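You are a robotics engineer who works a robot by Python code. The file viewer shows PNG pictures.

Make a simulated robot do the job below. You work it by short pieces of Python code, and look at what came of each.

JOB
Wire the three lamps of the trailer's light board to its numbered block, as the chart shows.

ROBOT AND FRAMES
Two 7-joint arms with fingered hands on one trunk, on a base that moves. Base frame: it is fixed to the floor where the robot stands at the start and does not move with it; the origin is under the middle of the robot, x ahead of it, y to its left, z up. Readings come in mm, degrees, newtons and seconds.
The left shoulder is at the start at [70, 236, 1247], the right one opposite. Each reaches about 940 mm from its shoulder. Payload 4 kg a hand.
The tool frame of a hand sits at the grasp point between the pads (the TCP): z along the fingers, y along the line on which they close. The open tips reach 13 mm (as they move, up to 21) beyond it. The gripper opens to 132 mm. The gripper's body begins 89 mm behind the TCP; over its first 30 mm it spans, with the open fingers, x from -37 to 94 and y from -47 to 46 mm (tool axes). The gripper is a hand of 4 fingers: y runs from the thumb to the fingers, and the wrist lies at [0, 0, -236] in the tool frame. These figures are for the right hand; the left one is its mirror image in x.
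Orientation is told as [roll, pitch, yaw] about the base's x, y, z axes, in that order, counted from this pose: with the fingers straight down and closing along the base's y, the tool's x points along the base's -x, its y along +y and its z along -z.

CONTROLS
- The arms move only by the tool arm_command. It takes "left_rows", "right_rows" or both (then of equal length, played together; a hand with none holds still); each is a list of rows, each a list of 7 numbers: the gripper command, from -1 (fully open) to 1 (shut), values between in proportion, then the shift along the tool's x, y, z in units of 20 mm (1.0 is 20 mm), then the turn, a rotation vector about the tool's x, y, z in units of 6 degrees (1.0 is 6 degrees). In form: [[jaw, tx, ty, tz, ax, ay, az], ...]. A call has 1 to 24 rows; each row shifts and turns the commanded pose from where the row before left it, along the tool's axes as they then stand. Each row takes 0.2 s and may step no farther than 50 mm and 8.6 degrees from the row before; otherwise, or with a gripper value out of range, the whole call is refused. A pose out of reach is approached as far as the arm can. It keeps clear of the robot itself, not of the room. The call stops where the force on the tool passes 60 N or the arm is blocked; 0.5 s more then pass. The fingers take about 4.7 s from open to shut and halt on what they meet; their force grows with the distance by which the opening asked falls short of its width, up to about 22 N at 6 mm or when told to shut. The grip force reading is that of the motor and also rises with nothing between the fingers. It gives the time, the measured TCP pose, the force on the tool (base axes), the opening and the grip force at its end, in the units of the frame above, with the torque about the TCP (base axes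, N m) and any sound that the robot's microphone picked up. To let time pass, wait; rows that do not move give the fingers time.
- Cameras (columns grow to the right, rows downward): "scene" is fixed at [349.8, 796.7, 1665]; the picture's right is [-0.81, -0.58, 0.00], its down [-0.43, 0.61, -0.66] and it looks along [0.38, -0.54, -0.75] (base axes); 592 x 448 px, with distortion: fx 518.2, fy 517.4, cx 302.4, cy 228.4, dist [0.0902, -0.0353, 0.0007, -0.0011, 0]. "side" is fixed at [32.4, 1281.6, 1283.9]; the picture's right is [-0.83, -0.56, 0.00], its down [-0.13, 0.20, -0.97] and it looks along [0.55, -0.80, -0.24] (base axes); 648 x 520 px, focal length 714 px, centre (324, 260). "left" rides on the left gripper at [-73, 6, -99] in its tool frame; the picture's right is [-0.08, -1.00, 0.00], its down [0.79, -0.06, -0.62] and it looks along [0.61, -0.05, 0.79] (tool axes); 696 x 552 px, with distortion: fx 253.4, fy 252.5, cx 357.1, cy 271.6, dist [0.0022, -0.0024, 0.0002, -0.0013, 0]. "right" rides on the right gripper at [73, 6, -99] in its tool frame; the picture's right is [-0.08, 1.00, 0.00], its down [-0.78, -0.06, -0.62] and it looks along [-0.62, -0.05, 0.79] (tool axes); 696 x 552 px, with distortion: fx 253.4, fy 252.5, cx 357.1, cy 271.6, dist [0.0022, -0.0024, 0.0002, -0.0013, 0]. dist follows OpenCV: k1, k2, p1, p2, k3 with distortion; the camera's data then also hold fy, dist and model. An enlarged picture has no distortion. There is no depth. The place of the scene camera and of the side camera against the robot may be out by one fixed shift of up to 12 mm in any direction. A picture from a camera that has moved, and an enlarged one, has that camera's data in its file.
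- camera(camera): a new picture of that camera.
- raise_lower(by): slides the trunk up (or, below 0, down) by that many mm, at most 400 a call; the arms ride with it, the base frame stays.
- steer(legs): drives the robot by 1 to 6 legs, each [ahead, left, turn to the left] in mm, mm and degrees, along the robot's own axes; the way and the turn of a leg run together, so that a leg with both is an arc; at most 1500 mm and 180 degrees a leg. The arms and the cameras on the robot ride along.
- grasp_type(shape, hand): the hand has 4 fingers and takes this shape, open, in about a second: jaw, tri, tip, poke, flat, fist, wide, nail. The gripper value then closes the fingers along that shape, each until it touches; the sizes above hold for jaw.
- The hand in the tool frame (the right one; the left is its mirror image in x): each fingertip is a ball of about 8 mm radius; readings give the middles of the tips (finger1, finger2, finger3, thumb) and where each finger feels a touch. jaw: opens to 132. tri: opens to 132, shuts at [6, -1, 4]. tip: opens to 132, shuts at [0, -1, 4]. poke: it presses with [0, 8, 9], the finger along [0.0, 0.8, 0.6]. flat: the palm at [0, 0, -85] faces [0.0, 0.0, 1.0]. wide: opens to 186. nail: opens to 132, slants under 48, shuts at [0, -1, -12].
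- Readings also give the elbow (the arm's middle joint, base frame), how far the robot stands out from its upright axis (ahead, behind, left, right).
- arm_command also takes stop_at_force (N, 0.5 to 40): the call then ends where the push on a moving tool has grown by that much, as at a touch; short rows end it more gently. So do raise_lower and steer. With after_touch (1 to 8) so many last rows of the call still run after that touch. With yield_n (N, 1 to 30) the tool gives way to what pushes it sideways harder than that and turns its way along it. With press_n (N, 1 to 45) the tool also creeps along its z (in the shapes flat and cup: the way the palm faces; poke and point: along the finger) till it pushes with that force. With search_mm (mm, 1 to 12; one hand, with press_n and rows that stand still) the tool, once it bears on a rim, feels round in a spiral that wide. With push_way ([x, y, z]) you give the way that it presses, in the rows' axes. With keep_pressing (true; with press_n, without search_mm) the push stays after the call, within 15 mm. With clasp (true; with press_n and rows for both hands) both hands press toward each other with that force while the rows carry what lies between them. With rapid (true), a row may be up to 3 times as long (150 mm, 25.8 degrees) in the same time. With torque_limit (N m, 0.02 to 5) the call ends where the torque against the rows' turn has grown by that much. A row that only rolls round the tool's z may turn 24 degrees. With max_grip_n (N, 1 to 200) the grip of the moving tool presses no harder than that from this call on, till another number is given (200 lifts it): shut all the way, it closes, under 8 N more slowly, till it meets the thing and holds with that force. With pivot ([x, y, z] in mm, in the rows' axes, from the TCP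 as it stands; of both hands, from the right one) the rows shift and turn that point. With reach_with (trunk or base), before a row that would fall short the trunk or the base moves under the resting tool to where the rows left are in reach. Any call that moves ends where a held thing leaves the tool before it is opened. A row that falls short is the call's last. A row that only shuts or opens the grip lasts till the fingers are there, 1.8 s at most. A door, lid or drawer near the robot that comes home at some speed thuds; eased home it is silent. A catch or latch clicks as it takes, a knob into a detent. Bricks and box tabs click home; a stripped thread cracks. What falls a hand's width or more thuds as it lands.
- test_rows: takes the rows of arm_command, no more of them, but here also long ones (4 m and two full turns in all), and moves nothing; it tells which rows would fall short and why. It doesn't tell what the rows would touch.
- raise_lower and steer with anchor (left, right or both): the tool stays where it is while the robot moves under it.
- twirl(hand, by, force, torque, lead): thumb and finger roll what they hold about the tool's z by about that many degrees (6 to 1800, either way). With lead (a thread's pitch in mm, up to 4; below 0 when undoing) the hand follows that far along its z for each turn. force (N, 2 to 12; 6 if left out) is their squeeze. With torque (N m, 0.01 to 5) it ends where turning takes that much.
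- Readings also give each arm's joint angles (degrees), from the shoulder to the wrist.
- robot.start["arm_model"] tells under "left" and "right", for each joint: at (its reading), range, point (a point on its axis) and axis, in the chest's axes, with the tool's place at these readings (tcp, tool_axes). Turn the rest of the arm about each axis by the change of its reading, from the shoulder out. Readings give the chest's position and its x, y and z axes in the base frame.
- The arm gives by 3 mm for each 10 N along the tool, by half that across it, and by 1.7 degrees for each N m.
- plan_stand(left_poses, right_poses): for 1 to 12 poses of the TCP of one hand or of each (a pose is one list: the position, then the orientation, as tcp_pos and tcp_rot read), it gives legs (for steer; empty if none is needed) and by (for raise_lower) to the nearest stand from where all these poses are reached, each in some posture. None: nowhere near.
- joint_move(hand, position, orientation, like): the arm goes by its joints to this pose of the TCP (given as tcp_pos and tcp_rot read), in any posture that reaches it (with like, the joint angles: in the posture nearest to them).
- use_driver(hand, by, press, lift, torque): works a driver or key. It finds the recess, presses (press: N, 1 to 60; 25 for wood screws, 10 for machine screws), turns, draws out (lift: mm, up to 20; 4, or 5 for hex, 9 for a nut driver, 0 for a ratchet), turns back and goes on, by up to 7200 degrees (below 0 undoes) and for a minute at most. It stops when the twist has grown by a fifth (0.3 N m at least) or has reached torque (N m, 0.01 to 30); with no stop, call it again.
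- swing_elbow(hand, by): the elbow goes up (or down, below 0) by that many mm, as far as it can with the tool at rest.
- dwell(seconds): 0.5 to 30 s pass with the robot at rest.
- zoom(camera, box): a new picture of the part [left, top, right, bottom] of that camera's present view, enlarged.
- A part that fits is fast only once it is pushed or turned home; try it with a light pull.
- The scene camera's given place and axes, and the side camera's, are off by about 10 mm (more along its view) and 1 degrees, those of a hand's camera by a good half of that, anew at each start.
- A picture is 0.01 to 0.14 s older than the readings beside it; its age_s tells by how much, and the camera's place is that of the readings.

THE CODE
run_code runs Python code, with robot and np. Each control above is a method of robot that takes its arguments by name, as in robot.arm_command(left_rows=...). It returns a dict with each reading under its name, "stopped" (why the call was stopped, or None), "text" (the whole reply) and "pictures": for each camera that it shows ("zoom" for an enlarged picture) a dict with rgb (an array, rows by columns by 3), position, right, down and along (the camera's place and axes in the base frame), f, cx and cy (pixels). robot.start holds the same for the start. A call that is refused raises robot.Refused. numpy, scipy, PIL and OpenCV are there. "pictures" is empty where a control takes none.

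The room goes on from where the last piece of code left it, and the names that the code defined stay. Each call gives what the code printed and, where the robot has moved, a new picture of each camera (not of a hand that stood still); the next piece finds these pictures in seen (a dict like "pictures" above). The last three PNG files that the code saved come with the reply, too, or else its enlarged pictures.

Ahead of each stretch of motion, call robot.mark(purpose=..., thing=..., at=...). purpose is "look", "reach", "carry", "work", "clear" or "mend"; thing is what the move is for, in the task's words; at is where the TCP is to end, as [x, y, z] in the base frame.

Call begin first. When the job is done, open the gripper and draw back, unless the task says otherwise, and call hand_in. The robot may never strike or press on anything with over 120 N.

Request:
begin()

```text
The code runs in /workdir/runs/start0.
clock: 0.0
left_tcp_pos: [434.2, 469.1, 1141.1]
left_tcp_rot: [-0.1, 0.0, -0.1]
left_force: [0.6, 0.6, -0.1]
left_torque: [0.0, 0.01, 0.02]
left_opening: 131.9
left_finger_force: 0.0
left_shape: jaw
left_fingertips: [[-22.7, 74.2, 5.0], [0.2, 74.0, 4.6], [22.8, 73.3, 4.8], [-0.3, -76.5, 3.8]]
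left_joint angles: [-6.3, 145.4, -5.2, 108.4, -53.3, 46.5, -144.7]
left_elbow: [134.1, 432.3, 1523.8]
right_tcp_pos: [409.4, -43.2, 1171.4]
right_tcp_rot: [-0.2, 0.1, 0.0]
right_force: [0.1, -0.1, -0.2]
right_torque: [0.01, -0.03, -0.02]
right_opening: 131.9
right_finger_force: 0.0
right_shape: jaw
right_fingertips: [[22.9, 73.1, 5.0], [0.1, 74.7, 5.6], [-22.7, 73.6, 5.1], [0.3, -74.8, 3.5]]
right_joint angles: [132.5, 20.1, -95.3, 111.8, -83.6, 40.4, 92.1]
right_elbow: [321.8, -323.8, 1473.0]
trunk travel left (down, up): [-726.0, 214.0]
robot x, y, heading: [-4.3, 0.8, 0.0]
stands out: [535.0, 288.0, 553.0, 384.0]
chest position: [2.8, 1.1, 1246.4]
chest axes: [[1.0, 0.0, -0.0028], [0.0, 1.0, -0.0012], [0.0028, 0.0012, 1.0]]
at 0 s; pictures: scene, right, left, side
```

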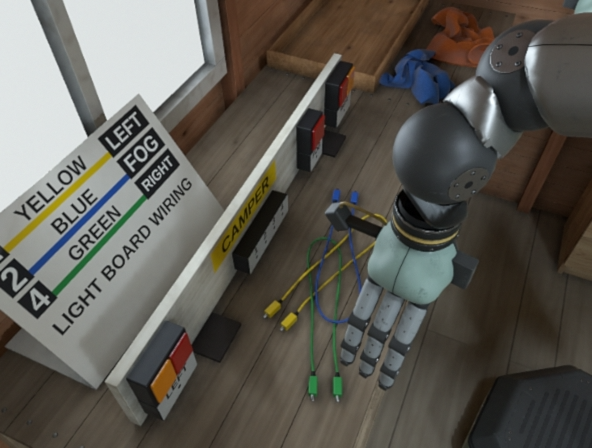

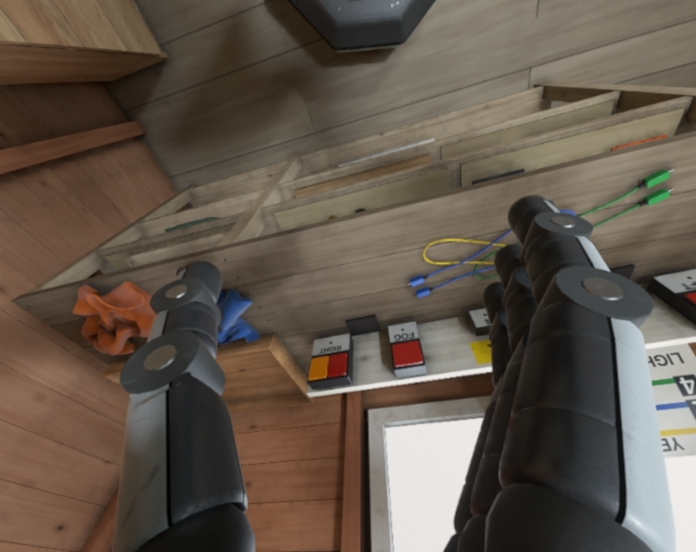

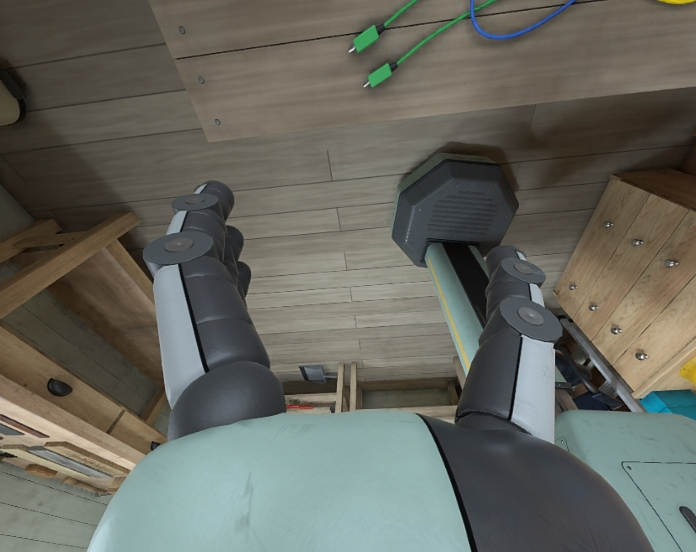

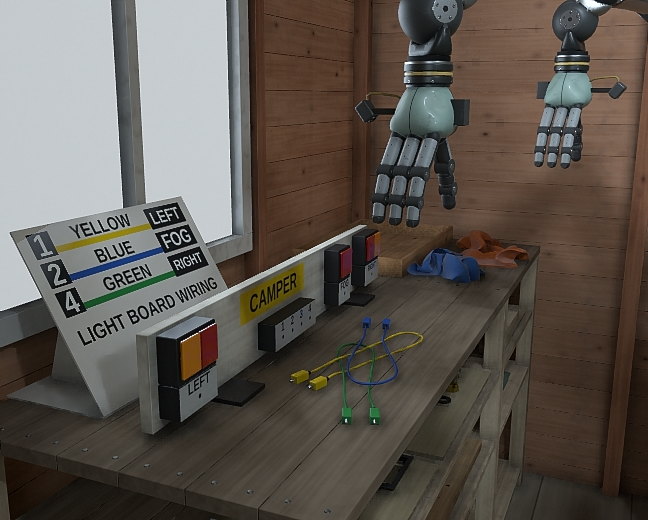

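```python
from PIL import Image
import json
print(robot.start.keys())
print(robot.start['arm_model'])
for k,p in robot.start['pictures'].items():
    print(k,{a:b for a,b in p.items() if a!='rgb'})
def Z(cam,box,name=None):
    r=robot.zoom(camera=cam,box=box)
    p=r['pictures']['zoom']
    if name: Image.fromarray(p['rgb']).save(name)
    return p
z1=Z('side',[130,210,430,450],'z1.png')
print({a:b for a,b in z1.items() if a!='rgb'}, z1['rgb'].shape)
z2=Z('side',[240,280,340,360],'z2.png')
z3=Z('scene',[220,170,420,420],'z3.png')
```

```text
dict_keys(['stopped', 'text', 'clock', 'left_tcp_pos', 'left_tcp_rot', 'left_force', 'left_torque', 'left_opening', 'left_finger_force', 'left_shape', 'left_fingertips', 'left_joint angles', 'left_elbow', 'right_tcp_pos', 'right_tcp_rot', 'right_force', 'right_torque', 'right_opening', 'right_finger_force', 'right_shape', 'right_fingertips', 'right_joint angles', 'right_elbow', 'trunk travel left (down, up)', 'robot x, y, heading', 'stands out', 'chest position', 'chest axes', 'pictures', 'arm_model'])
{'left': {'at': [-6.25, 145.43, -5.17, 108.45, -53.27, 46.48, -144.7], 'range': [[-66.0, 170.0], [-23.0, 147.0], [-147.0, 147.0], [2.0, 144.0], [-84.0, 84.0], [-115.0, 115.0], [-172.0, 172.0]], 'point': [[66.5, 160.7, 0.7], [66.5, 234.0, 0.7], [75.6, 293.0, 86.1], [127.8, 433.1, 280.5], [394.2, 420.3, 189.1], [427.3, 466.8, 135.3], [427.6, 466.9, 80.3]], 'axis': [[0.0, -1.0, -0.0012], [0.9944, 0.0001, -0.1061], [-0.0874, -0.5665, -0.8194], [-0.1497, 0.8207, -0.5514], [-0.3945, -0.5609, -0.7278], [-0.8161, 0.5779, -0.003], [-0.0046, -0.0014, 1.0]], 'slides': [False, False, False, False, False, False, False], 'tcp': [428.4, 467.1, -101.1], 'tool_axes': [[-1.0, 0.0001, -0.0046], [0.0001, 1.0, 0.0014], [0.0046, 0.0014, -1.0]]}, 'right':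 {'at': [132.49, 20.08, -95.3, 111.77, -83.65, 40.42, 92.14], 'range': [[-66.0, 170.0], [-23.0, 147.0], [-147.0, 147.0], [2.0, 144.0], [-84.0, 84.0], [-115.0, 115.0], [-172.0, 172.0]], 'point': [[66.5, -163.8, 0.3], [66.5, -237.0, 0.2], [138.5, -272.9, 66.4], [316.3, -327.2, 226.2], [350.1, -47.3, 223.5], [401.2, -45.4, 164.0], [401.4, -45.3, 109.0]], 'axis': [[0.0, -1.0, -0.0012], [0.6775, 0.0009, -0.7355], [0.6908, -0.3441, 0.6359], [-0.6513, 0.0858, 0.754], [0.758, 0.0272, 0.6517], [-0.0369, 0.9993, 0.0011], [0.0044, 0.0013, -1.0]], 'slides': [False, False, False, False, False, False, False], 'tcp': [402.2, -45.1, -72.4], 'tool_axes': [[-1.0, 0.0004, -0.0044], [0.0004, 1.0, 0.0013], [0.0044, 0.0013, -1.0]]}}
scene {'position': array([ 349.8,  796.7, 1665. ]), 'right': array([-0.8146, -0.58  ,  0.    ]), 'down': array([-0.4347,  0.6105, -0.662 ]), 'along': array([ 0.384 , -0.5393, -0.7495]), 'f': 518.2, 'cx': 302.4, 'cy': 228.4, 'fy': 517.4, 'dist': array([ 0.0902, -0.0353,  0.0007, -0.0011,  0.    ]), 'model': 'radial', 'age_s': 0.037}
right {'position': array([ 335.6,  -35.3, 1269.4]), 'right': array([ 0.0776,  0.997 , -0.0018]), 'down': array([ 0.7865, -0.06  ,  0.6148]), 'along': array([ 0.6127, -0.0491, -0.7887]), 'f': 253.4, 'cx': 357.1, 'cy': 271.6, 'fy': 252.5, 'dist': array([ 0.0022, -0.0024,  0.0002, -0.0013,  0.    ]), 'model': 'radial', 'age_s': 0.019}
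left {'position': array([ 507.1,  475.9, 1240.5]), 'right': array([ 0.078 , -0.9969,  0.0029]), 'down': array([-0.7839, -0.0595,  0.6179]), 'along': array([-0.6159, -0.0505, -0.7862]), 'f': 253.4, 'cx': 357.1, 'cy': 271.6, 'fy': 252.5, 'dist': array([ 0.0022, -0.0024,  0.0002, -0.0013,  0.    ]), 'model': 'radial', 'age_s': 0.04}
side {'position': array([  32.4, 1281.6, 1283.9]), 'right': array([-0.8252, -0.5649,  0.    ]), 'down': array([-0.1342,  0.1961, -0.9714]), 'along': array([ 0.5487, -0.8015, -0.2376]), 'f': 714.3, 'cx': 324.0, 'cy': 260.0, 'age_s': 0.024}
{'position': array([  32.4, 1281.6, 1283.9]), 'right': array([-0.8252, -0.5649,  0.    ]), 'down': array([-0.1342,  0.1961, -0.9714]), 'along': array([ 0.5487, -0.8015, -0.2376]), 'f': 1543.0, 'cx': 419.0, 'cy': 108.8, 'age_s': 0.024} (520, 648, 3)
at 0 s; pictures: z1.png, z2.png, z3.png
```

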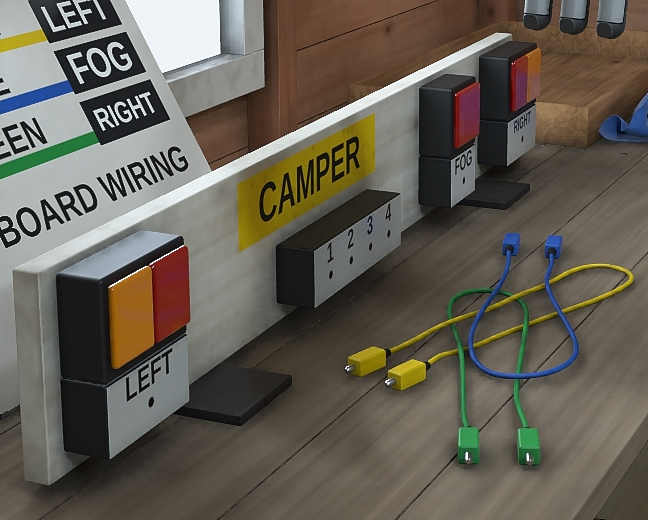

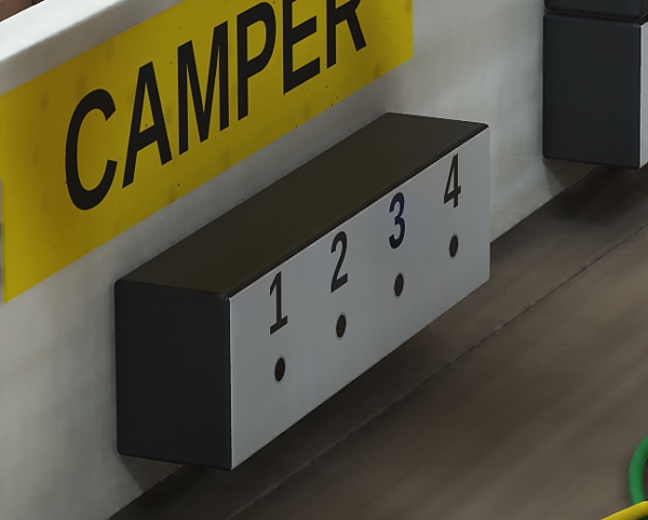

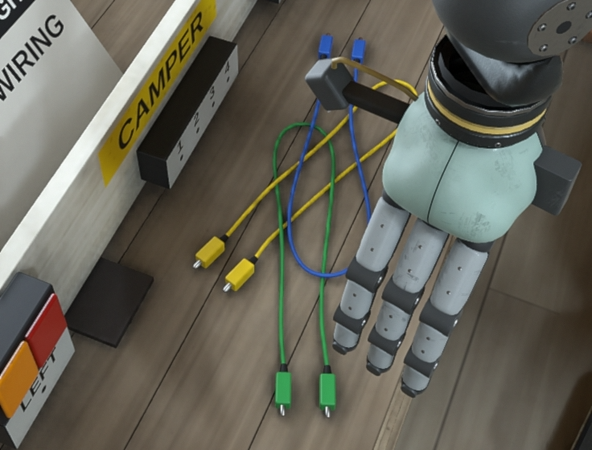

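```python
za=Z('side',[325,305,433,392],'z1.png')
zb=Z('side',[280,350,388,437],'z2.png')
zc=Z('side',[0,180,240,372],'z3.png')
```

```text
at 0 s; pictures: z1.png, z2.png, z3.png
```

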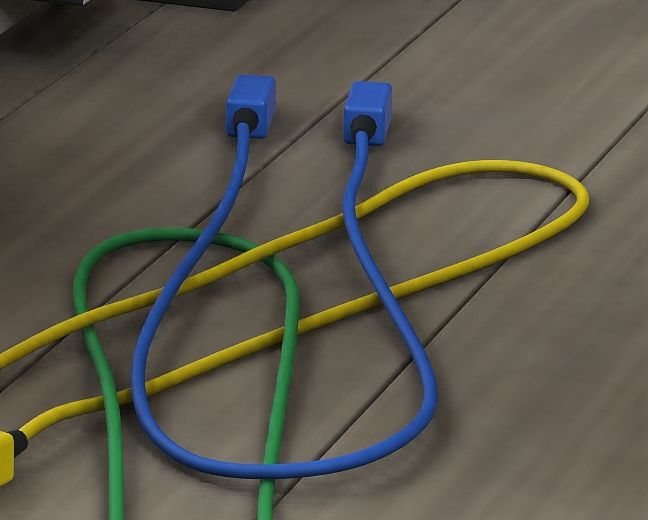

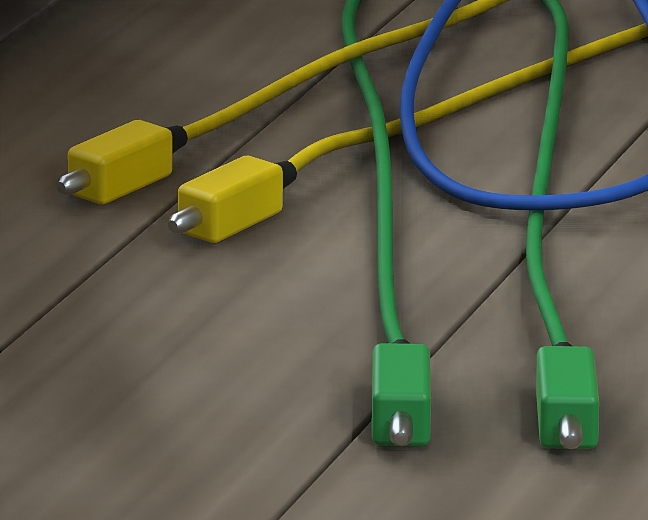

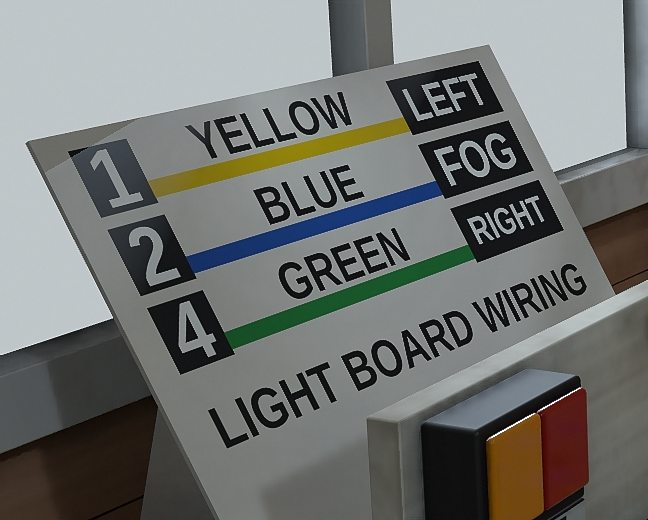

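```python
zd=Z('left',[325,0,445,100],'z1.png')
ze=Z('right',[390,220,520,320],'z2.png')
zf=Z('right',[295,300,435,410],'z3.png')
```

```text
at 0 s; pictures: z1.png, z2.png, z3.png
```

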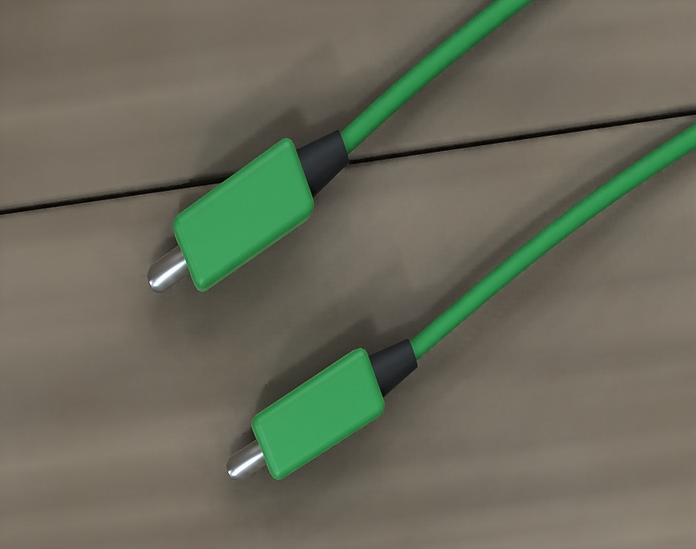

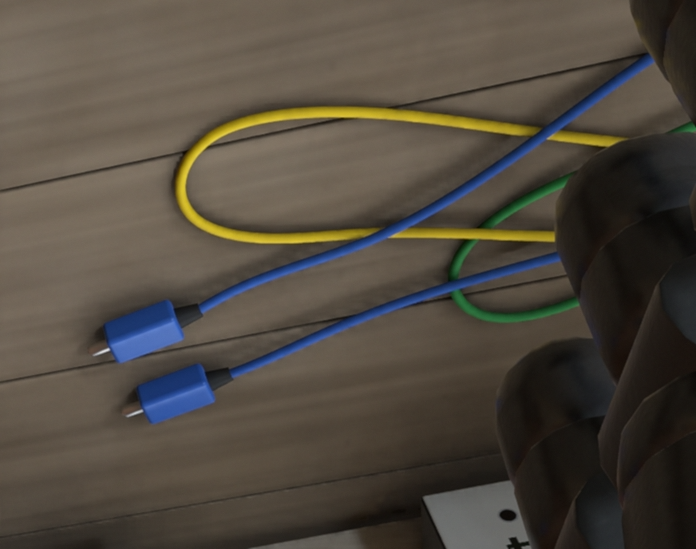

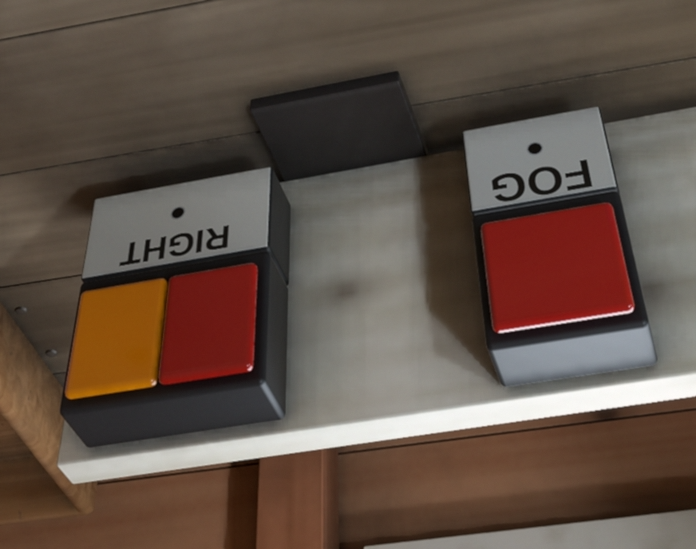

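```python
zg=Z('side',[315,220,405,315],'z1.png')
zh=Z('side',[130,310,270,440],'z2.png')
zi=Z('scene',[250,290,370,410],'z3.png')
for z in (zg,zh,zi): print(z['f'],z['cx'],z['cy'],z['rgb'].shape)
```

```text
3910.1 126.9 218.9 (520, 648, 3)
2857.4 820.0 -200.0 (520, 648, 3)
1972.6 267.1 -234.3 (450, 592, 3)
at 0 s; pictures: z1.png, z2.png, z3.png
```

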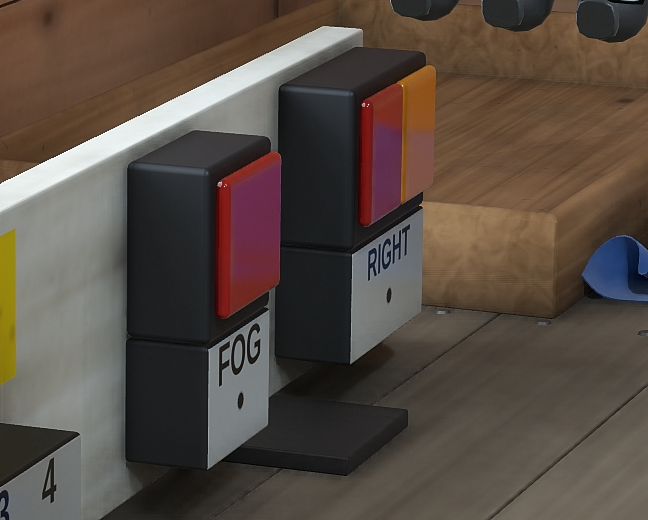

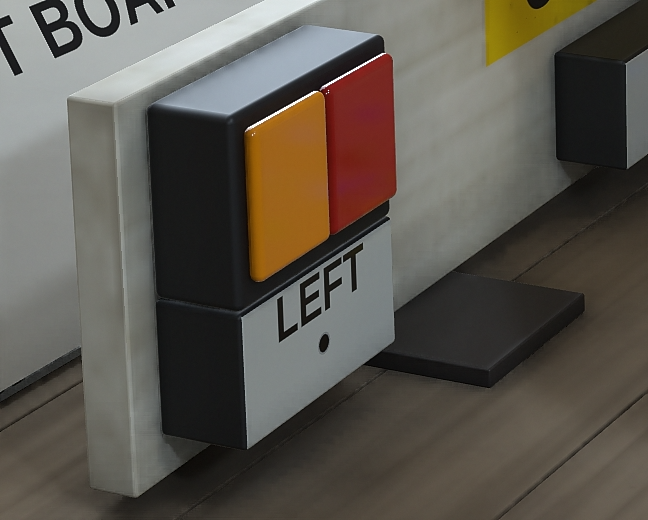

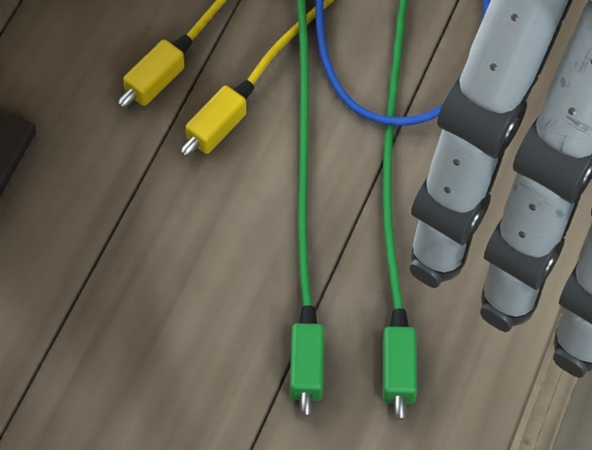

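```python
zj=Z('scene',[225,180,365,286],'z1.png')
zk=Z('scene',[280,50,400,180],'z2.png')
zl=Z('scene',[100,305,260,430],'z3.png')
```

```text
at 0 s; pictures: z1.png, z2.png, z3.png
```

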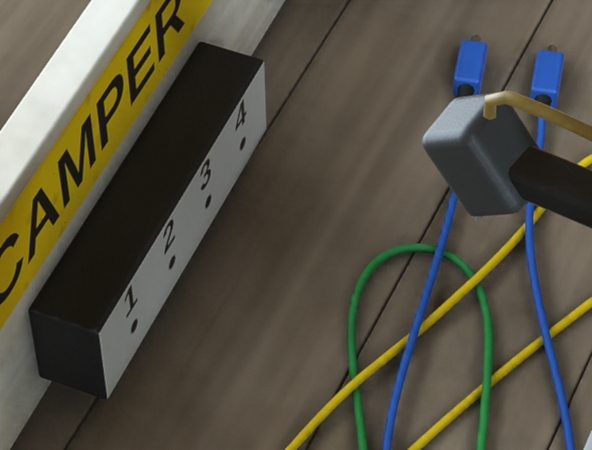

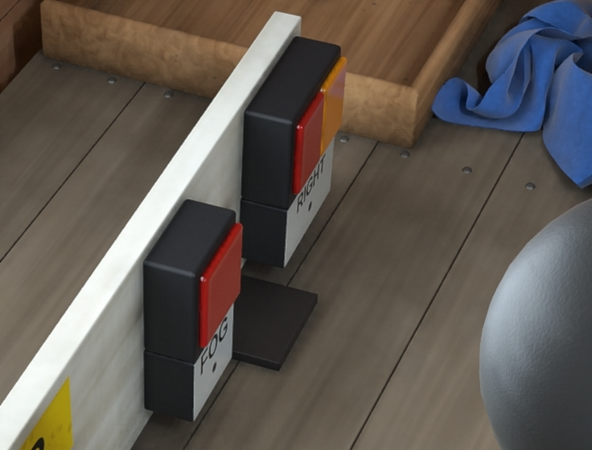

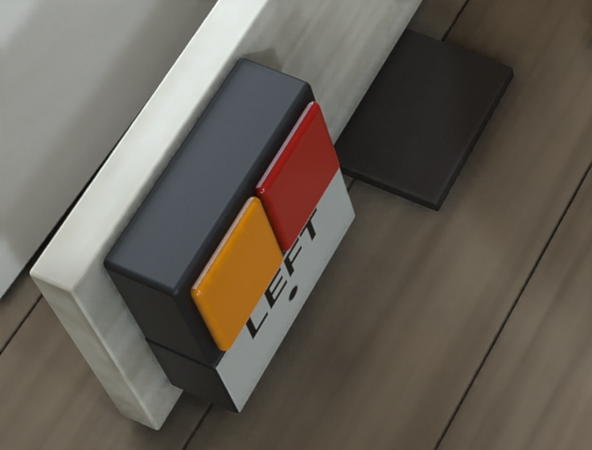

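```python
zm=Z('right',[596,150,696,230],'z1.png')
zn=Z('right',[616,255,696,325],'z2.png')
zo=Z('left',[150,0,340,150],'z3.png')
```

```text
at 0 s; pictures: z1.png, z2.png, z3.png
```

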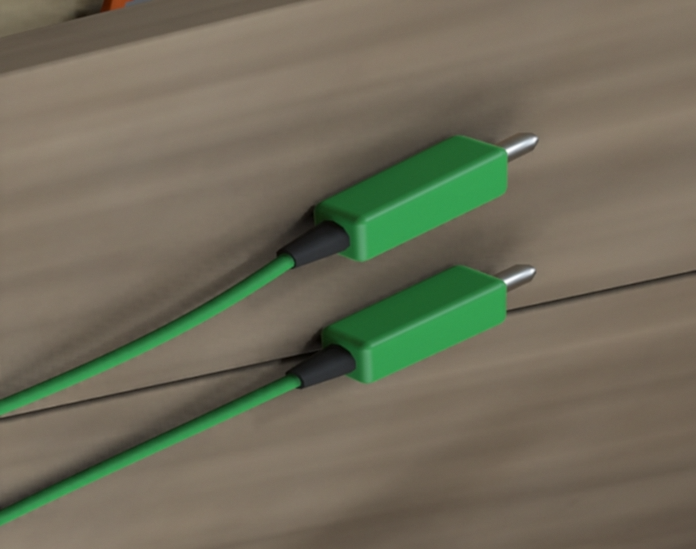

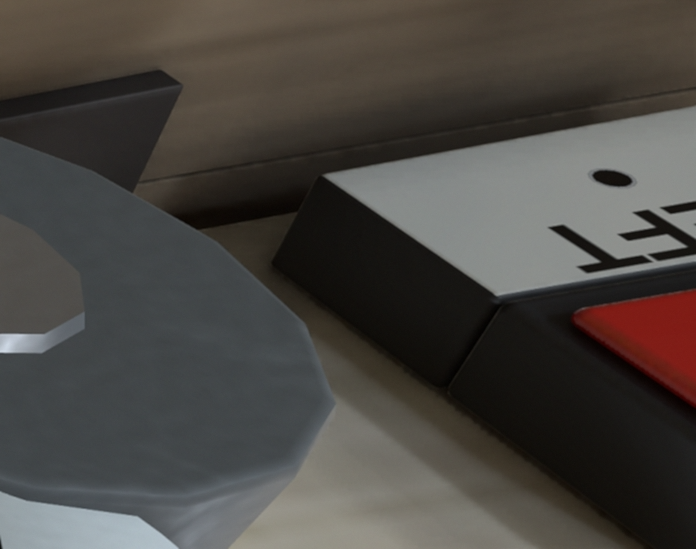

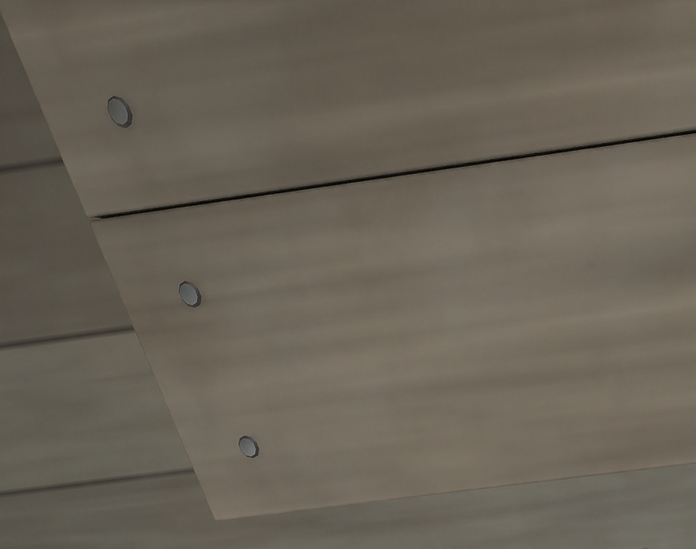

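```python
from scipy.spatial.transform import Rotation as Rot
from scipy.optimize import least_squares
import cv2
np.set_printoptions(precision=2,suppress=True,linewidth=160)
R0=np.diag([-1.,1,-1])
def rpy2R(r): return Rot.from_euler('xyz',r,degrees=True).as_matrix()@R0
def R2rpy(R): return Rot.from_matrix(R@R0.T).as_euler('xyz',degrees=True)
S=robot.start
def tag(p,cam,st):
    p['cam']=cam
    if cam in('left','right'):
        p['Rt']=rpy2R(st[cam+'_tcp_rot']); p['pt']=np.array(st[cam+'_tcp_pos'])
    else: p['Rt']=np.eye(3); p['pt']=np.zeros(3)
    return p
for z in (z1,z2,za,zb,zc,zg,zh): tag(z,'side',S)
for z in (z3,zi,zj,zk,zl): tag(z,'scene',S)
for z in (zd,zo): tag(z,'left',S)
for z in (ze,zf,zm,zn): tag(z,'right',S)
CAL={c:np.zeros(6) for c in('side','scene','left','right')}
def campose(p,cal=None):
    c=(cal or CAL)[p['cam']]
    Rc=np.array([p['right'],p['down'],p['along']]).T
    u,s,vt=np.linalg.svd(Rc); Rc=u@vt
    return p['position']+Rc@c[:3], Rc@Rot.from_rotvec(np.radians(c[3:])).as_matrix()
def proj(p,X,cal=None):
    o,Rc=campose(p,cal); q=(np.asarray(X,float)-o)@Rc
    x=q[...,0]/q[...,2]; y=q[...,1]/q[...,2]
    if 'dist' in p:
        k1,k2,p1,p2,k3=p['dist']; r2=x*x+y*y; d=1+k1*r2+k2*r2*r2
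        x,y=x*d+2*p1*x*y+p2*(r2+2*x*x), y*d+p1*(r2+2*y*y)+2*p2*x*y
    return np.stack([p['f']*x+p['cx'],p.get('fy',p['f'])*y+p['cy']],-1)
def ray(p,uv,cal=None):
    o,Rc=campose(p,cal)
    if 'dist' in p:
        K=np.array([[p['f'],0,p['cx']],[0,p['fy'],p['cy']],[0,0,1]])
        x,y=cv2.undistortPoints(np.array([[uv]],float),K,np.array(p['dist'],float))[0,0]
    else: x,y=(uv[0]-p['cx'])/p['f'],(uv[1]-p['cy'])/p.get('fy',p['f'])
    d=Rc@np.array([x,y,1.]); return o,d/np.linalg.norm(d)
def tri(obs):
    A=np.zeros((3,3));b=np.zeros(3)
    for p,uv in obs:
        o,d=ray(p,uv); M=np.eye(3)-np.outer(d,d); A+=M;b+=M@o
    return np.linalg.solve(A,b)
def onz(p,uv,z):
    o,d=ray(p,uv); return o+d*(z-o[2])/d[2]
OBS={
'h1':[(z2,(279.5,369)),(zj,(133.5,326))],
'h2':[(z2,(341,325.5)),(zj,(172,262.5))],
'h3':[(z2,(399,284.5)),(zj,(208,201.5))],
'h4':[(z2,(454,245)),(zj,(243,143.5)),(ze,(508,515))],
'FOG':[(zg,(240.5,400.5)),(zk,(214.5,368)),(zf,(534.5,148.5))],
'RIGHT':[(zg,(389,295.5)),(zk,(310,206)),(zf,(178,212.5))],
'LEFT':[(zh,(324,342.5)),(zl,(293,293)),(zn,(611.5,178))],
'gAt':[(zi,(306,414)),(zd,(152,285)),(zm,(536,271)),(zb,(401,435))],
'gBt':[(zi,(400,417)),(zd,(230,472)),(zm,(538,140)),(zb,(571,438))],
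'gAb':[(zi,(308,307)),(zd,(345,141)),(zm,(292,378))],
'gBb':[(zi,(399,310)),(zd,(413,349)),(zm,(285,259))],
'bAt':[(zj,(476,37)),(ze,(123,412))],
'bBt':[(zj,(552,46)),(ze,(91,351))],
'bAb':[(za,(244,126)),(ze,(231,374))],
'bBb':[(za,(362,135)),(ze,(201,309)),(zj,(543,103))],
'yAt':[(zb,(60,186)),(zi,(121,104))],
'yBt':[(zb,(171,226)),(zi,(184,152))],
'yAb':[(zb,(186,133)),(zi,(190,38))],
'yBb':[(zb,(294,170)),(zi,(251,83))],
'Fll':[(zg,(207,469)),(zk,(193,421)),(zf,(598,107))],
'Flr':[(zg,(268,424)),(zk,(232,357)),(zf,(464,130))],
'Ful':[(zg,(208,348)),(zk,(194,363)),(zf,(617,187))],
'Rll':[(zg,(351,364)),(zk,(284,267)),(zf,(271,168))],
'Rlr':[(zg,(421,312)),(zk,(330,190)),(zf,(95,198))],
'Llr':[(zh,(394,341)),(zl,(355,216)),(zn,(323,175))],
'Lll':[(zh,(247,449)),(zl,(238,412))],
'Lur':[(zh,(390,220)),(zn,(498,297))],
'Lul':[(zh,(242,316)),(zl,(216,367))],
'Bll':[(z2,(232,470)),(zj,(107,398))],
'Bul':[(z2,(230,297)),(zj,(100,333))],
'Bur':[(z2,(489,126)),(zj,(264,61))],
'Blr':[(z2,(490,277)),(zj,(266,130)),(ze,(423,496))],
'ftLt':[(zh,(490,371)),(zl,(440,204)),(zn,(181,86))],
'ftLb':[(zh,(490,387)),(zl,(440,210)),(zn,(162,70))],
'ftRb':[(zg,(347,474)),(zk,(279,370)),(zf,(398,71))],
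'ftRt2':[(zg,(408,410)),(zk,(318,294)),(zf,(250,108))],
}
def bundle(OBS,verbose=True):
    names=list(OBS); cams=list(CAL)
    X0=np.concatenate([np.concatenate([CAL[c] for c in cams])]+[tri(OBS[n]) for n in names])
    def res(x):
        cal={c:x[6*i:6*i+6] for i,c in enumerate(cams)}
        r=[]
        for c in cams:
            s=np.array([8,8,12,.8,.8,.8]) if c in('side','scene') else np.array([3.5,3.5,5,.45,.45,.45])
            r+=list(cal[c]/s)
        P={n:x[24+3*i:27+3*i] for i,n in enumerate(names)}
        for n in names:
            for p,uv in OBS[n]:
                r+=list((proj(p,P[n],cal)-uv)/p.get('sig',1.5))
        # level constraints
        zs=[P[n][2] for n in('gAb','gBb','bAb','bBb','yAb','yBb','gAt','gBt','yAt','yBt','bAt','bBt')]
        r+=list((np.array(zs)-np.mean(zs))/0.8)
        zs=[P[n][2] for n in('LEFT','FOG','RIGHT')]; r+=list((np.array(zs)-np.mean(zs))/0.2)
        zs=[P[n][2] for n in('h1','h2','h3','h4')]; r+=list((np.array(zs)-np.mean(zs))/0.1)
        return np.array(r)
    s=least_squares(res,X0,loss='soft_l1',f_scale=2)
    for i,c in enumerate(cams): CAL[c]=s.x[6*i:6*i+6]
    P={n:s.x[24+3*i:27+3*i] for i,n in enumerate(names)}
    if verbose:
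        print(CAL)
        for n in names: print(n,P[n],[round(float(np.linalg.norm(proj(p,P[n])-uv)),1) for p,uv in OBS[n]])
    return P
P=bundle(OBS)
```

```text
{'side': array([-2.28,  1.59,  0.86,  0.72,  0.13, -0.35]), 'scene': array([10.48,  2.19, 23.51, -0.67,  0.32,  0.71]), 'left': array([-3.22,  2.49, -9.63,  0.02, -0.37, -0.08]), 'right': array([-1.69, -0.93,  5.61,  0.1 , -0.17, -0.36])}
h1 [765.37 335.88 866.74] [0.2, 0.3]
h2 [773.64 296.89 866.74] [0.1, 0.1]
h3 [782.11 257.85 866.74] [0.1, 0.1]
h4 [790.63 218.52 866.74] [0.4, 0.6, 0.3]
FOG [830.95  33.28 866.51] [0.1, 1.1, 0.7]
RIGHT [ 870.   -146.93  866.51] [0.2, 0.2, 0.5]
LEFT [707.3  603.74 866.5 ] [1.0, 0.6, 0.9]
gAt [531.5  492.38 830.14] [0.7, 1.7, 1.0, 0.9]
gBt [498.01 470.97 830.15] [0.1, 0.7, 0.4, 0.9]
gAb [558.47 451.   828.33] [0.2, 0.5, 1.4]
gBb [524.7  429.76 828.53] [0.6, 1.0, 0.7]
bAt [755.69  60.05 828.77] [1.0, 0.7]
bBt [718.94  44.13 829.15] [0.2, 0.2]
bAb [735.22 104.05 829.68] [0.4, 0.4]
bBb [698.9   87.57 829.52] [1.1, 1.3, 8.2]
yAt [689.72 416.6  829.2 ] [0.6, 1.0]
yBt [649.85 420.49 828.89] [0.9, 1.4]
yAb [683.35 367.23 829.61] [1.0, 1.9]
yBb [644.21 371.22 829.34] [0.9, 1.8]
Fll [824.77  66.49 847.79] [0.3, 0.2, 0.3]
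Flr [838.25   0.74 847.97] [0.6, 0.2, 0.7]
Ful [824.64  66.74 896.28] [0.5, 1.1, 0.4]
Rll [860.07 -98.82 848.13] [1.1, 0.2, 1.2]
Rlr [ 880.88 -194.49  847.41] [0.3, 0.3, 0.2]
Llr [718.28 556.52 847.6 ] [0.1, 0.3, 0.2]
Lll [697.99 651.86 847.81] [0.8, 1.1]
Lur [718.62 556.6  895.43] [0.8, 0.5]
Lul [697.67 651.55 896.07] [0.1, 0.1]
Bll [760.48 363.33 847.07] [0.4, 0.7]
Bul [759.91 363.81 895.75] [0.6, 1.0]
Bur [797.47 190.86 895.64] [0.3, 0.5]
Blr [797.18 190.66 848.04] [0.9, 1.5, 0.7]
ftLt [699.41 524.56 829.07] [0.9, 2.5, 1.2]
ftLb [699.23 524.86 822.52] [0.8, 1.0, 0.1]
ftRb [819.88 -30.69 822.77] [0.1, 0.2, 0.1]
ftRt2 [ 836.47 -107.97  829.04] [0.5, 0.2, 0.7]
at 0 s; pictures: none, as the robot has not moved
```

```python
ZT=821.3
# plug top face corners (green A) from the left camera
for uv in [(290,137),(316,205),(203,294),(172,226)]: print(onz(zd,uv,ZT+14))
print('bench corner',onz(zo,(216,519),ZT),onz(zo,(696,463),ZT))
pl=tag(dict(S['pictures']['left']),'left',S); pr=tag(dict(S['pictures']['right']),'right',S)
print(onz(pl,(690,88),ZT),onz(pr,(230,246),ZT),onz(pr,(18,299),ZT))
print('base front',onz(pr,(336,51),150),onz(pr,(400,46),150),onz(pr,(336,51),50))
def L(p,pts):
    Q=np.array([onz(p,uv,ZT+3) for uv in pts]); return Q,np.linalg.norm(np.diff(Q,axis=0),axis=1).sum()
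G=L(z1,[(466,426),(462,370),(452,320),(451,300),(462,292),(490,290),(520,300),(526,315),(520,370),(516,395),(526,426)]);print(G)
Y=L(z1,[(390,351),(440,325),(500,303),(560,277),(590,266),(620,268),(632,280),(615,293),(560,314),(480,342),(430,363)]);print(Y)
B=L(z1,[(510,253),(503,280),(478,315),(470,345),(478,365),(510,376),(550,371),(575,355),(570,330),(548,290),(553,257)]);print(B)
a=Z('side',[360,130,480,235],'z1.png');b=Z('left',[130,160,290,300],'z2.png');c=Z('left',[450,220,590,360],'z3.png')
```

```text
[557.49 463.47 835.3 ]
[547.17 456.46 835.3 ]
[530.42 480.21 835.3 ]
[541.35 488.01 835.3 ]
bench corner [410.77 701.28 821.3 ] [446.89 499.46 821.3 ]
[531.86  22.9  821.3 ] [ 596.39 -322.3   821.3 ] [ 709.35 -901.61  821.3 ]
base front [ 267.93 -110.38  150.  ] [270.9  100.99 150.  ] [ 261.63 -116.95   50.  ]
(array([[568.37, 438.06, 824.3 ],
       [624.88, 355.51, 824.3 ],
       [689.08, 271.14, 824.3 ],
       [715.93, 231.59, 824.3 ],
       [719.14, 209.21, 824.3 ],
       [701.95, 190.72, 824.3 ],
       [667.61, 197.31, 824.3 ],
       [644.98, 225.63, 824.3 ],
       [588.8 , 330.03, 824.3 ],
       [567.21, 372.12, 824.3 ],
       [534.13, 413.94, 824.3 ]]), np.float64(592.1127513047281))
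(array([[691.69, 355.99, 824.3 ],
       [690.86, 286.4 , 824.3 ],
       [677.76, 213.58, 824.3 ],
       [668.83, 125.17, 824.3 ],
       [661.32,  82.57, 824.3 ],
       [636.28,  71.65, 824.3 ],
       [612.41,  94.96, 824.3 ],
       [609.09, 134.22, 824.3 ],
       [622.92, 207.11, 824.3 ],
       [644.13, 299.16, 824.3 ],
       [652.46, 358.11, 824.3 ]]), np.float64(603.9720586320597))
(array([[740.55,  92.82, 824.3 ],
       [706.32, 161.7 , 824.3 ],
       [677.72, 248.83, 824.3 ],
       [647.21, 309.15, 824.3 ],
       [620.17, 340.17, 824.3 ],
       [589.04, 344.38, 824.3 ],
       [569.16, 318.55, 824.3 ],
       [569.06, 279.38, 824.3 ],
       [598.23, 234.58, 824.3 ],
       [660.55, 161.33, 824.3 ],
       [701.77,  79.66, 824.3 ]]), np.float64(621.6603869685089))
at 0 s; pictures: z1.png, z2.png, z3.png
```

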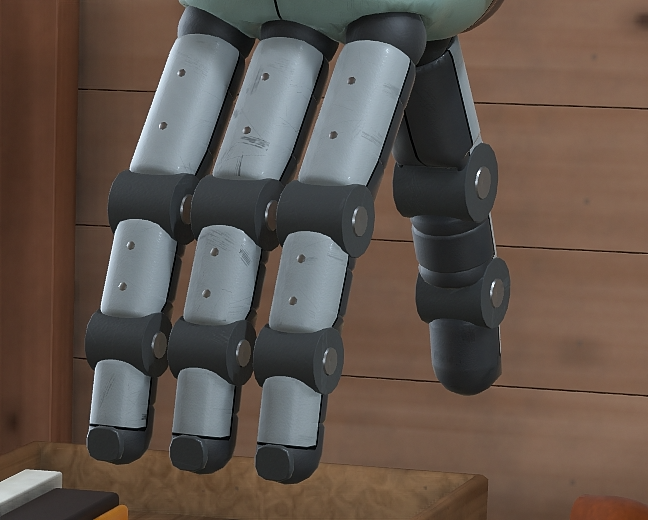

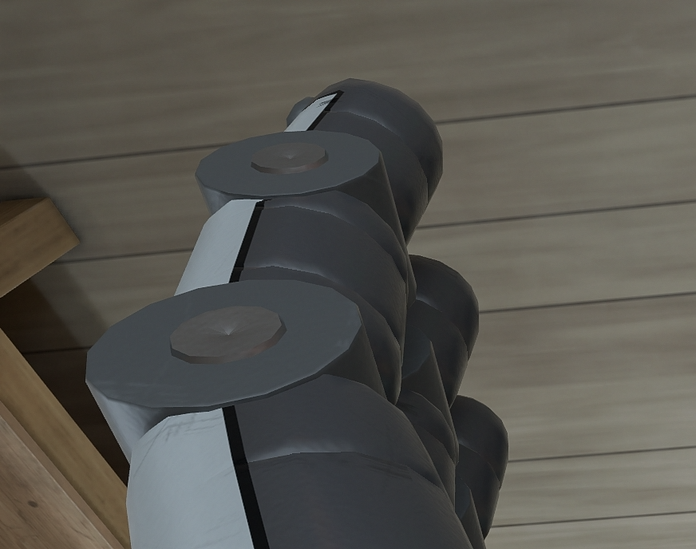

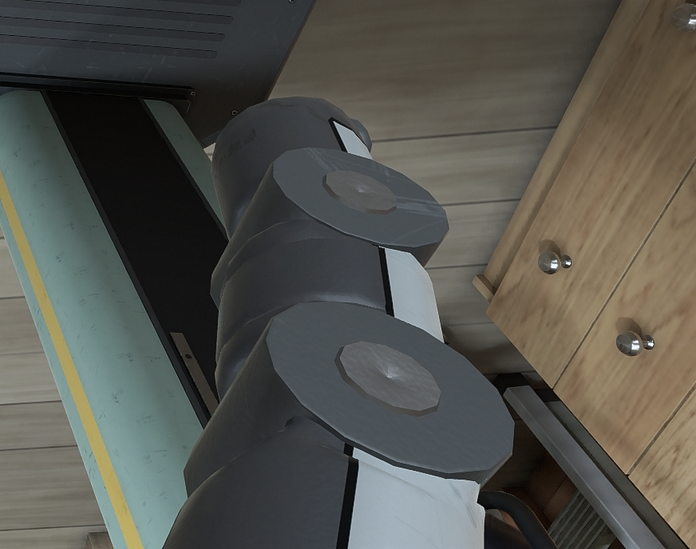

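```python
AM=S['arm_model']
def fk(hand,q,all=False):
    m=AM[hand]; R=np.eye(3); t=np.zeros(3); pts=[]
    for a,p,ax,qi in zip(m['at'],m['point'],m['axis'],q):
        p=np.array(p);ax=np.array(ax);ax=ax/np.linalg.norm(ax)
        pts.append(R@p+t)
        Ri=Rot.from_rotvec(ax*np.radians(qi-a)).as_matrix()
        t=t+R@(p-Ri@p); R=R@Ri
    T=R@np.array(m['tcp'])+t; RR=R@np.array(m['tool_axes']).T
    return (T,RR,pts) if all else (T,RR)
def ik(hand,pos,R,q0,chest,Rch=np.eye(3),w=0.02):
    m=AM[hand]; lo,hi=np.array(m['range']).T
    pc=Rch.T@(pos-chest); Rc=Rch.T@R
    def res(q):
        T,RR=fk(hand,q)
        return np.concatenate([T-pc,Rot.from_matrix(RR@Rc.T).as_rotvec()*300,w*(q-q0)])
    s=least_squares(res,np.clip(q0,lo+.1,hi-.1),bounds=(lo,hi))
    return s.x,np.linalg.norm(s.fun[:6])
def Rg(hand,head,tilt):
    h=np.radians(head);t=np.radians(tilt)
    f=np.array([np.cos(h),np.sin(h),0]);up=np.array([0,0,1.]);l=np.cross(up,f)
    z=f*np.sin(t)-up*np.cos(t); y=l if hand=='left' else -l
    return np.array([np.cross(y,z),y,z]).T
def pose(p,R): return [float(v) for v in list(p)+list(R2rpy(R))]
HB=12.25; nB=np.array([np.cos(np.radians(HB)),np.sin(np.radians(HB)),0]); lB=np.cross([0,0,1.],nB); UP=np.array([0,0,1.])
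plugs={}
for k in('bA','bB','yA','yB','gA','gB'):
    d=P[k+'t']-P[k+'b']; plugs[k]=((P[k+'t']+P[k+'b'])/2,np.degrees(np.arctan2(d[1],d[0])))
    print(k,plugs[k],np.linalg.norm(d))
for hand in('left','right'):
    allp=[]
    for k,(c,h) in plugs.items():
        ps=pose(c,Rg(hand,h,45)); allp.append(ps)
        print(hand,k,robot.plan_stand(**{hand+'_poses':[ps]})['text'])
    for k in('h1','h2','h4','LEFT','FOG','RIGHT'):
        ps=pose(P[k]-15*nB,Rg(hand,HB,45)); allp.append(ps)
        print(hand,k,robot.plan_stand(**{hand+'_poses':[ps]})['text'])
    print(hand,'ALL',robot.plan_stand(**{hand+'_poses':allp})['text'])
```

```text
bA (array([745.45,  82.05, 829.23]), np.float64(-65.04627225924442)) 48.53754755943123
bB (array([708.92,  65.85, 829.33]), np.float64(-65.23856249933758)) 47.84654749677549
yA (array([686.53, 391.91, 829.4 ]), np.float64(82.6493589696931)) 49.77848390440054
yB (array([647.03, 395.85, 829.11]), np.float64(83.46262888707489)) 49.594557597638
gA (array([544.99, 471.69, 829.23]), np.float64(123.09799817336396)) 49.42107333672449
gB (array([511.35, 450.37, 829.34]), np.float64(122.92480788758176)) 49.11882040799903
left bA legs: [[75.0, 0.0, 0.0]]
by: -100.0
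left bB legs: [[75.0, 0.0, 0.0]]
by: 0.0
left yA legs: [[150.0, 0.0, 0.0]]
by: 0.0
left yB legs: [[75.0, 0.0, 0.0]]
by: 0.0
left gA legs: [[75.0, 0.0, 0.0]]
by: 0.0
left gB legs: [[75.0, 0.0, 0.0]]
by: 0.0
left h1 legs: []
by: 0.0
left h2 legs: []
by: 0.0
left h4 legs: []
by: -100.0
left LEFT legs: [[75.0, 0.0, 0.0]]
by: 0.0
left FOG legs: [[150.0, 0.0, 0.0]]
by: 0.0
left RIGHT legs: [[225.0, -75.0, 0.0]]
by: 0.0
left ALL legs: [[225.0, -75.0, 0.0]]
by: 0.0
right bA legs: [[150.0, 150.0, 0.0], [0.0, 0.0, 15.0]]
by: 0.0
right bB legs: [[150.0, 225.0, 0.0]]
by: 0.0
right yA legs: [[150.0, 150.0, 0.0]]
by: -100.0
right yB legs: [[150.0, 150.0, 0.0]]
by: -100.0
right gA legs: [[150.0, 225.0, 0.0]]
by: -100.0
right gB legs: [[150.0, 225.0, 0.0]]
by: 0.0
right h1 legs: [[150.0, 150.0, 0.0]]
by: 0.0
right h2 legs: [[150.0, 150.0, 0.0]]
by: 0.0
right h4 legs: [[150.0, 75.0, 0.0]]
by: 0.0
right LEFT legs: [[150.0, 375.0, 0.0]]
by: 0.0
right FOG legs: [[75.0, 0.0, 0.0]]
by: -100.0
right RIGHT legs: [[75.0, 0.0, 0.0]]
by: -100.0
right ALL legs: [[150.0, 300.0, 0.0], [0.0, 0.0, 15.0]]
by: 0.0
at 0 s; pictures: scene, side
```

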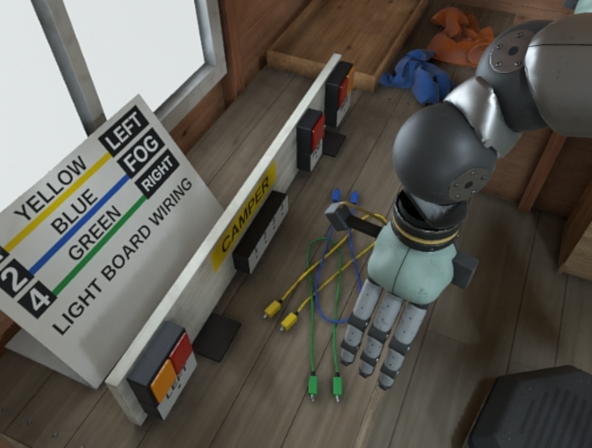

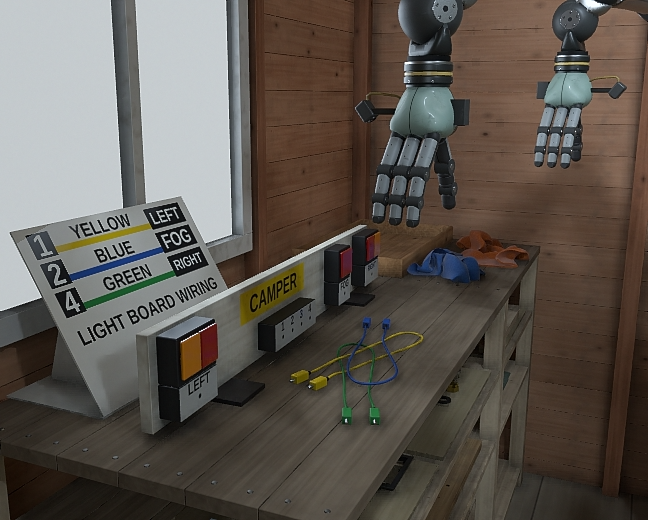

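```python
rng=np.random.default_rng(0)
def sols(hand,pos,R,chest,n=8):
    m=AM[hand]; lo,hi=np.array(m['range']).T; out=[]
    for i in range(n):
        q0=np.array(m['at']) if i==0 else rng.uniform(lo,hi)
        q,e=ik(hand,pos,R,q0,chest,w=0.01)
        if e<1: out.append((round(float(min((q-lo).min(),(hi-q).min()))),q.round(0),(fk(hand,q,True)[2][3]+chest).round(0),i))
    return sorted(out,key=lambda t:-t[0])
import time;t0=time.time()
ch=np.array([160,0,1200.])
for k in('bA','yA','gA'):
    print(k)
    for s in sols('left',plugs[k][0],Rg('left',plugs[k][1],45),ch): print('  ',*s)
for k in('h2','LEFT','FOG'):
    print(k)
    for s in sols('left',P[k]-15*nB,Rg('left',HB,45),ch): print('  ',*s)
print(time.time()-t0)
```

```text
bA
   0 [ 106.  -19.  147.   95.   72.  -19. -141.] [ 554.  136. 1271.] 3
yA
   0 [ 103.   21. -141.   95.  -84.  -11.  -24.] [ 555.  339. 1252.] 1
gA
   0 [106. -23. 144. 108.   5.  32.  34.] [ 547.  115. 1270.] 1
h2
   25 [  6.  17.   1. 119. -36. -80. 143.] [296. 336. 874.] 3
   25 [  6.  17.   1. 119. -36. -80. 144.] [296. 336. 875.] 4
   24 [  4.  14.  -5. 120.   6. -81. 106.] [283. 317. 867.] 1
   24 [  5.  13.  -9. 120.  27. -80.  87.] [289. 306. 865.] 6
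   0 [-59. 147.  24. 120. -32. -42. -97.] [ 496.  412. 1333.] 0
LEFT
   18 [ 42.  -5.  80. 103. -40. -90.  59.] [464. 238. 945.] 6
   17 [ -12.  108.  -30.  105.   -5.  -14. -155.] [ 272.  569. 1286.] 0
   11 [  1.  36.  42.  99. -73. -45. 151.] [255. 454. 931.] 1
   11 [-11.  48.  34. 101. -62. -35. 161.] [213. 505. 982.] 2
   0 [ 78.   3.  94.  96.  84. -57. -85.] [ 564.  282. 1128.] 5
FOG
   20 [ 103.   -0. -126.   90.  -64.  -31.  -75.] [ 569.  207. 1263.] 7
   15 [  98.    4. -118.   89.  -69.  -36.  -80.] [ 574.  229. 1234.] 4
   8 [  89.    8. -105.   88.  -76.  -45.  -87.] [ 575.  252. 1188.] 3
2.3316192626953125
at 0 s; pictures: none, as the robot has not moved
```

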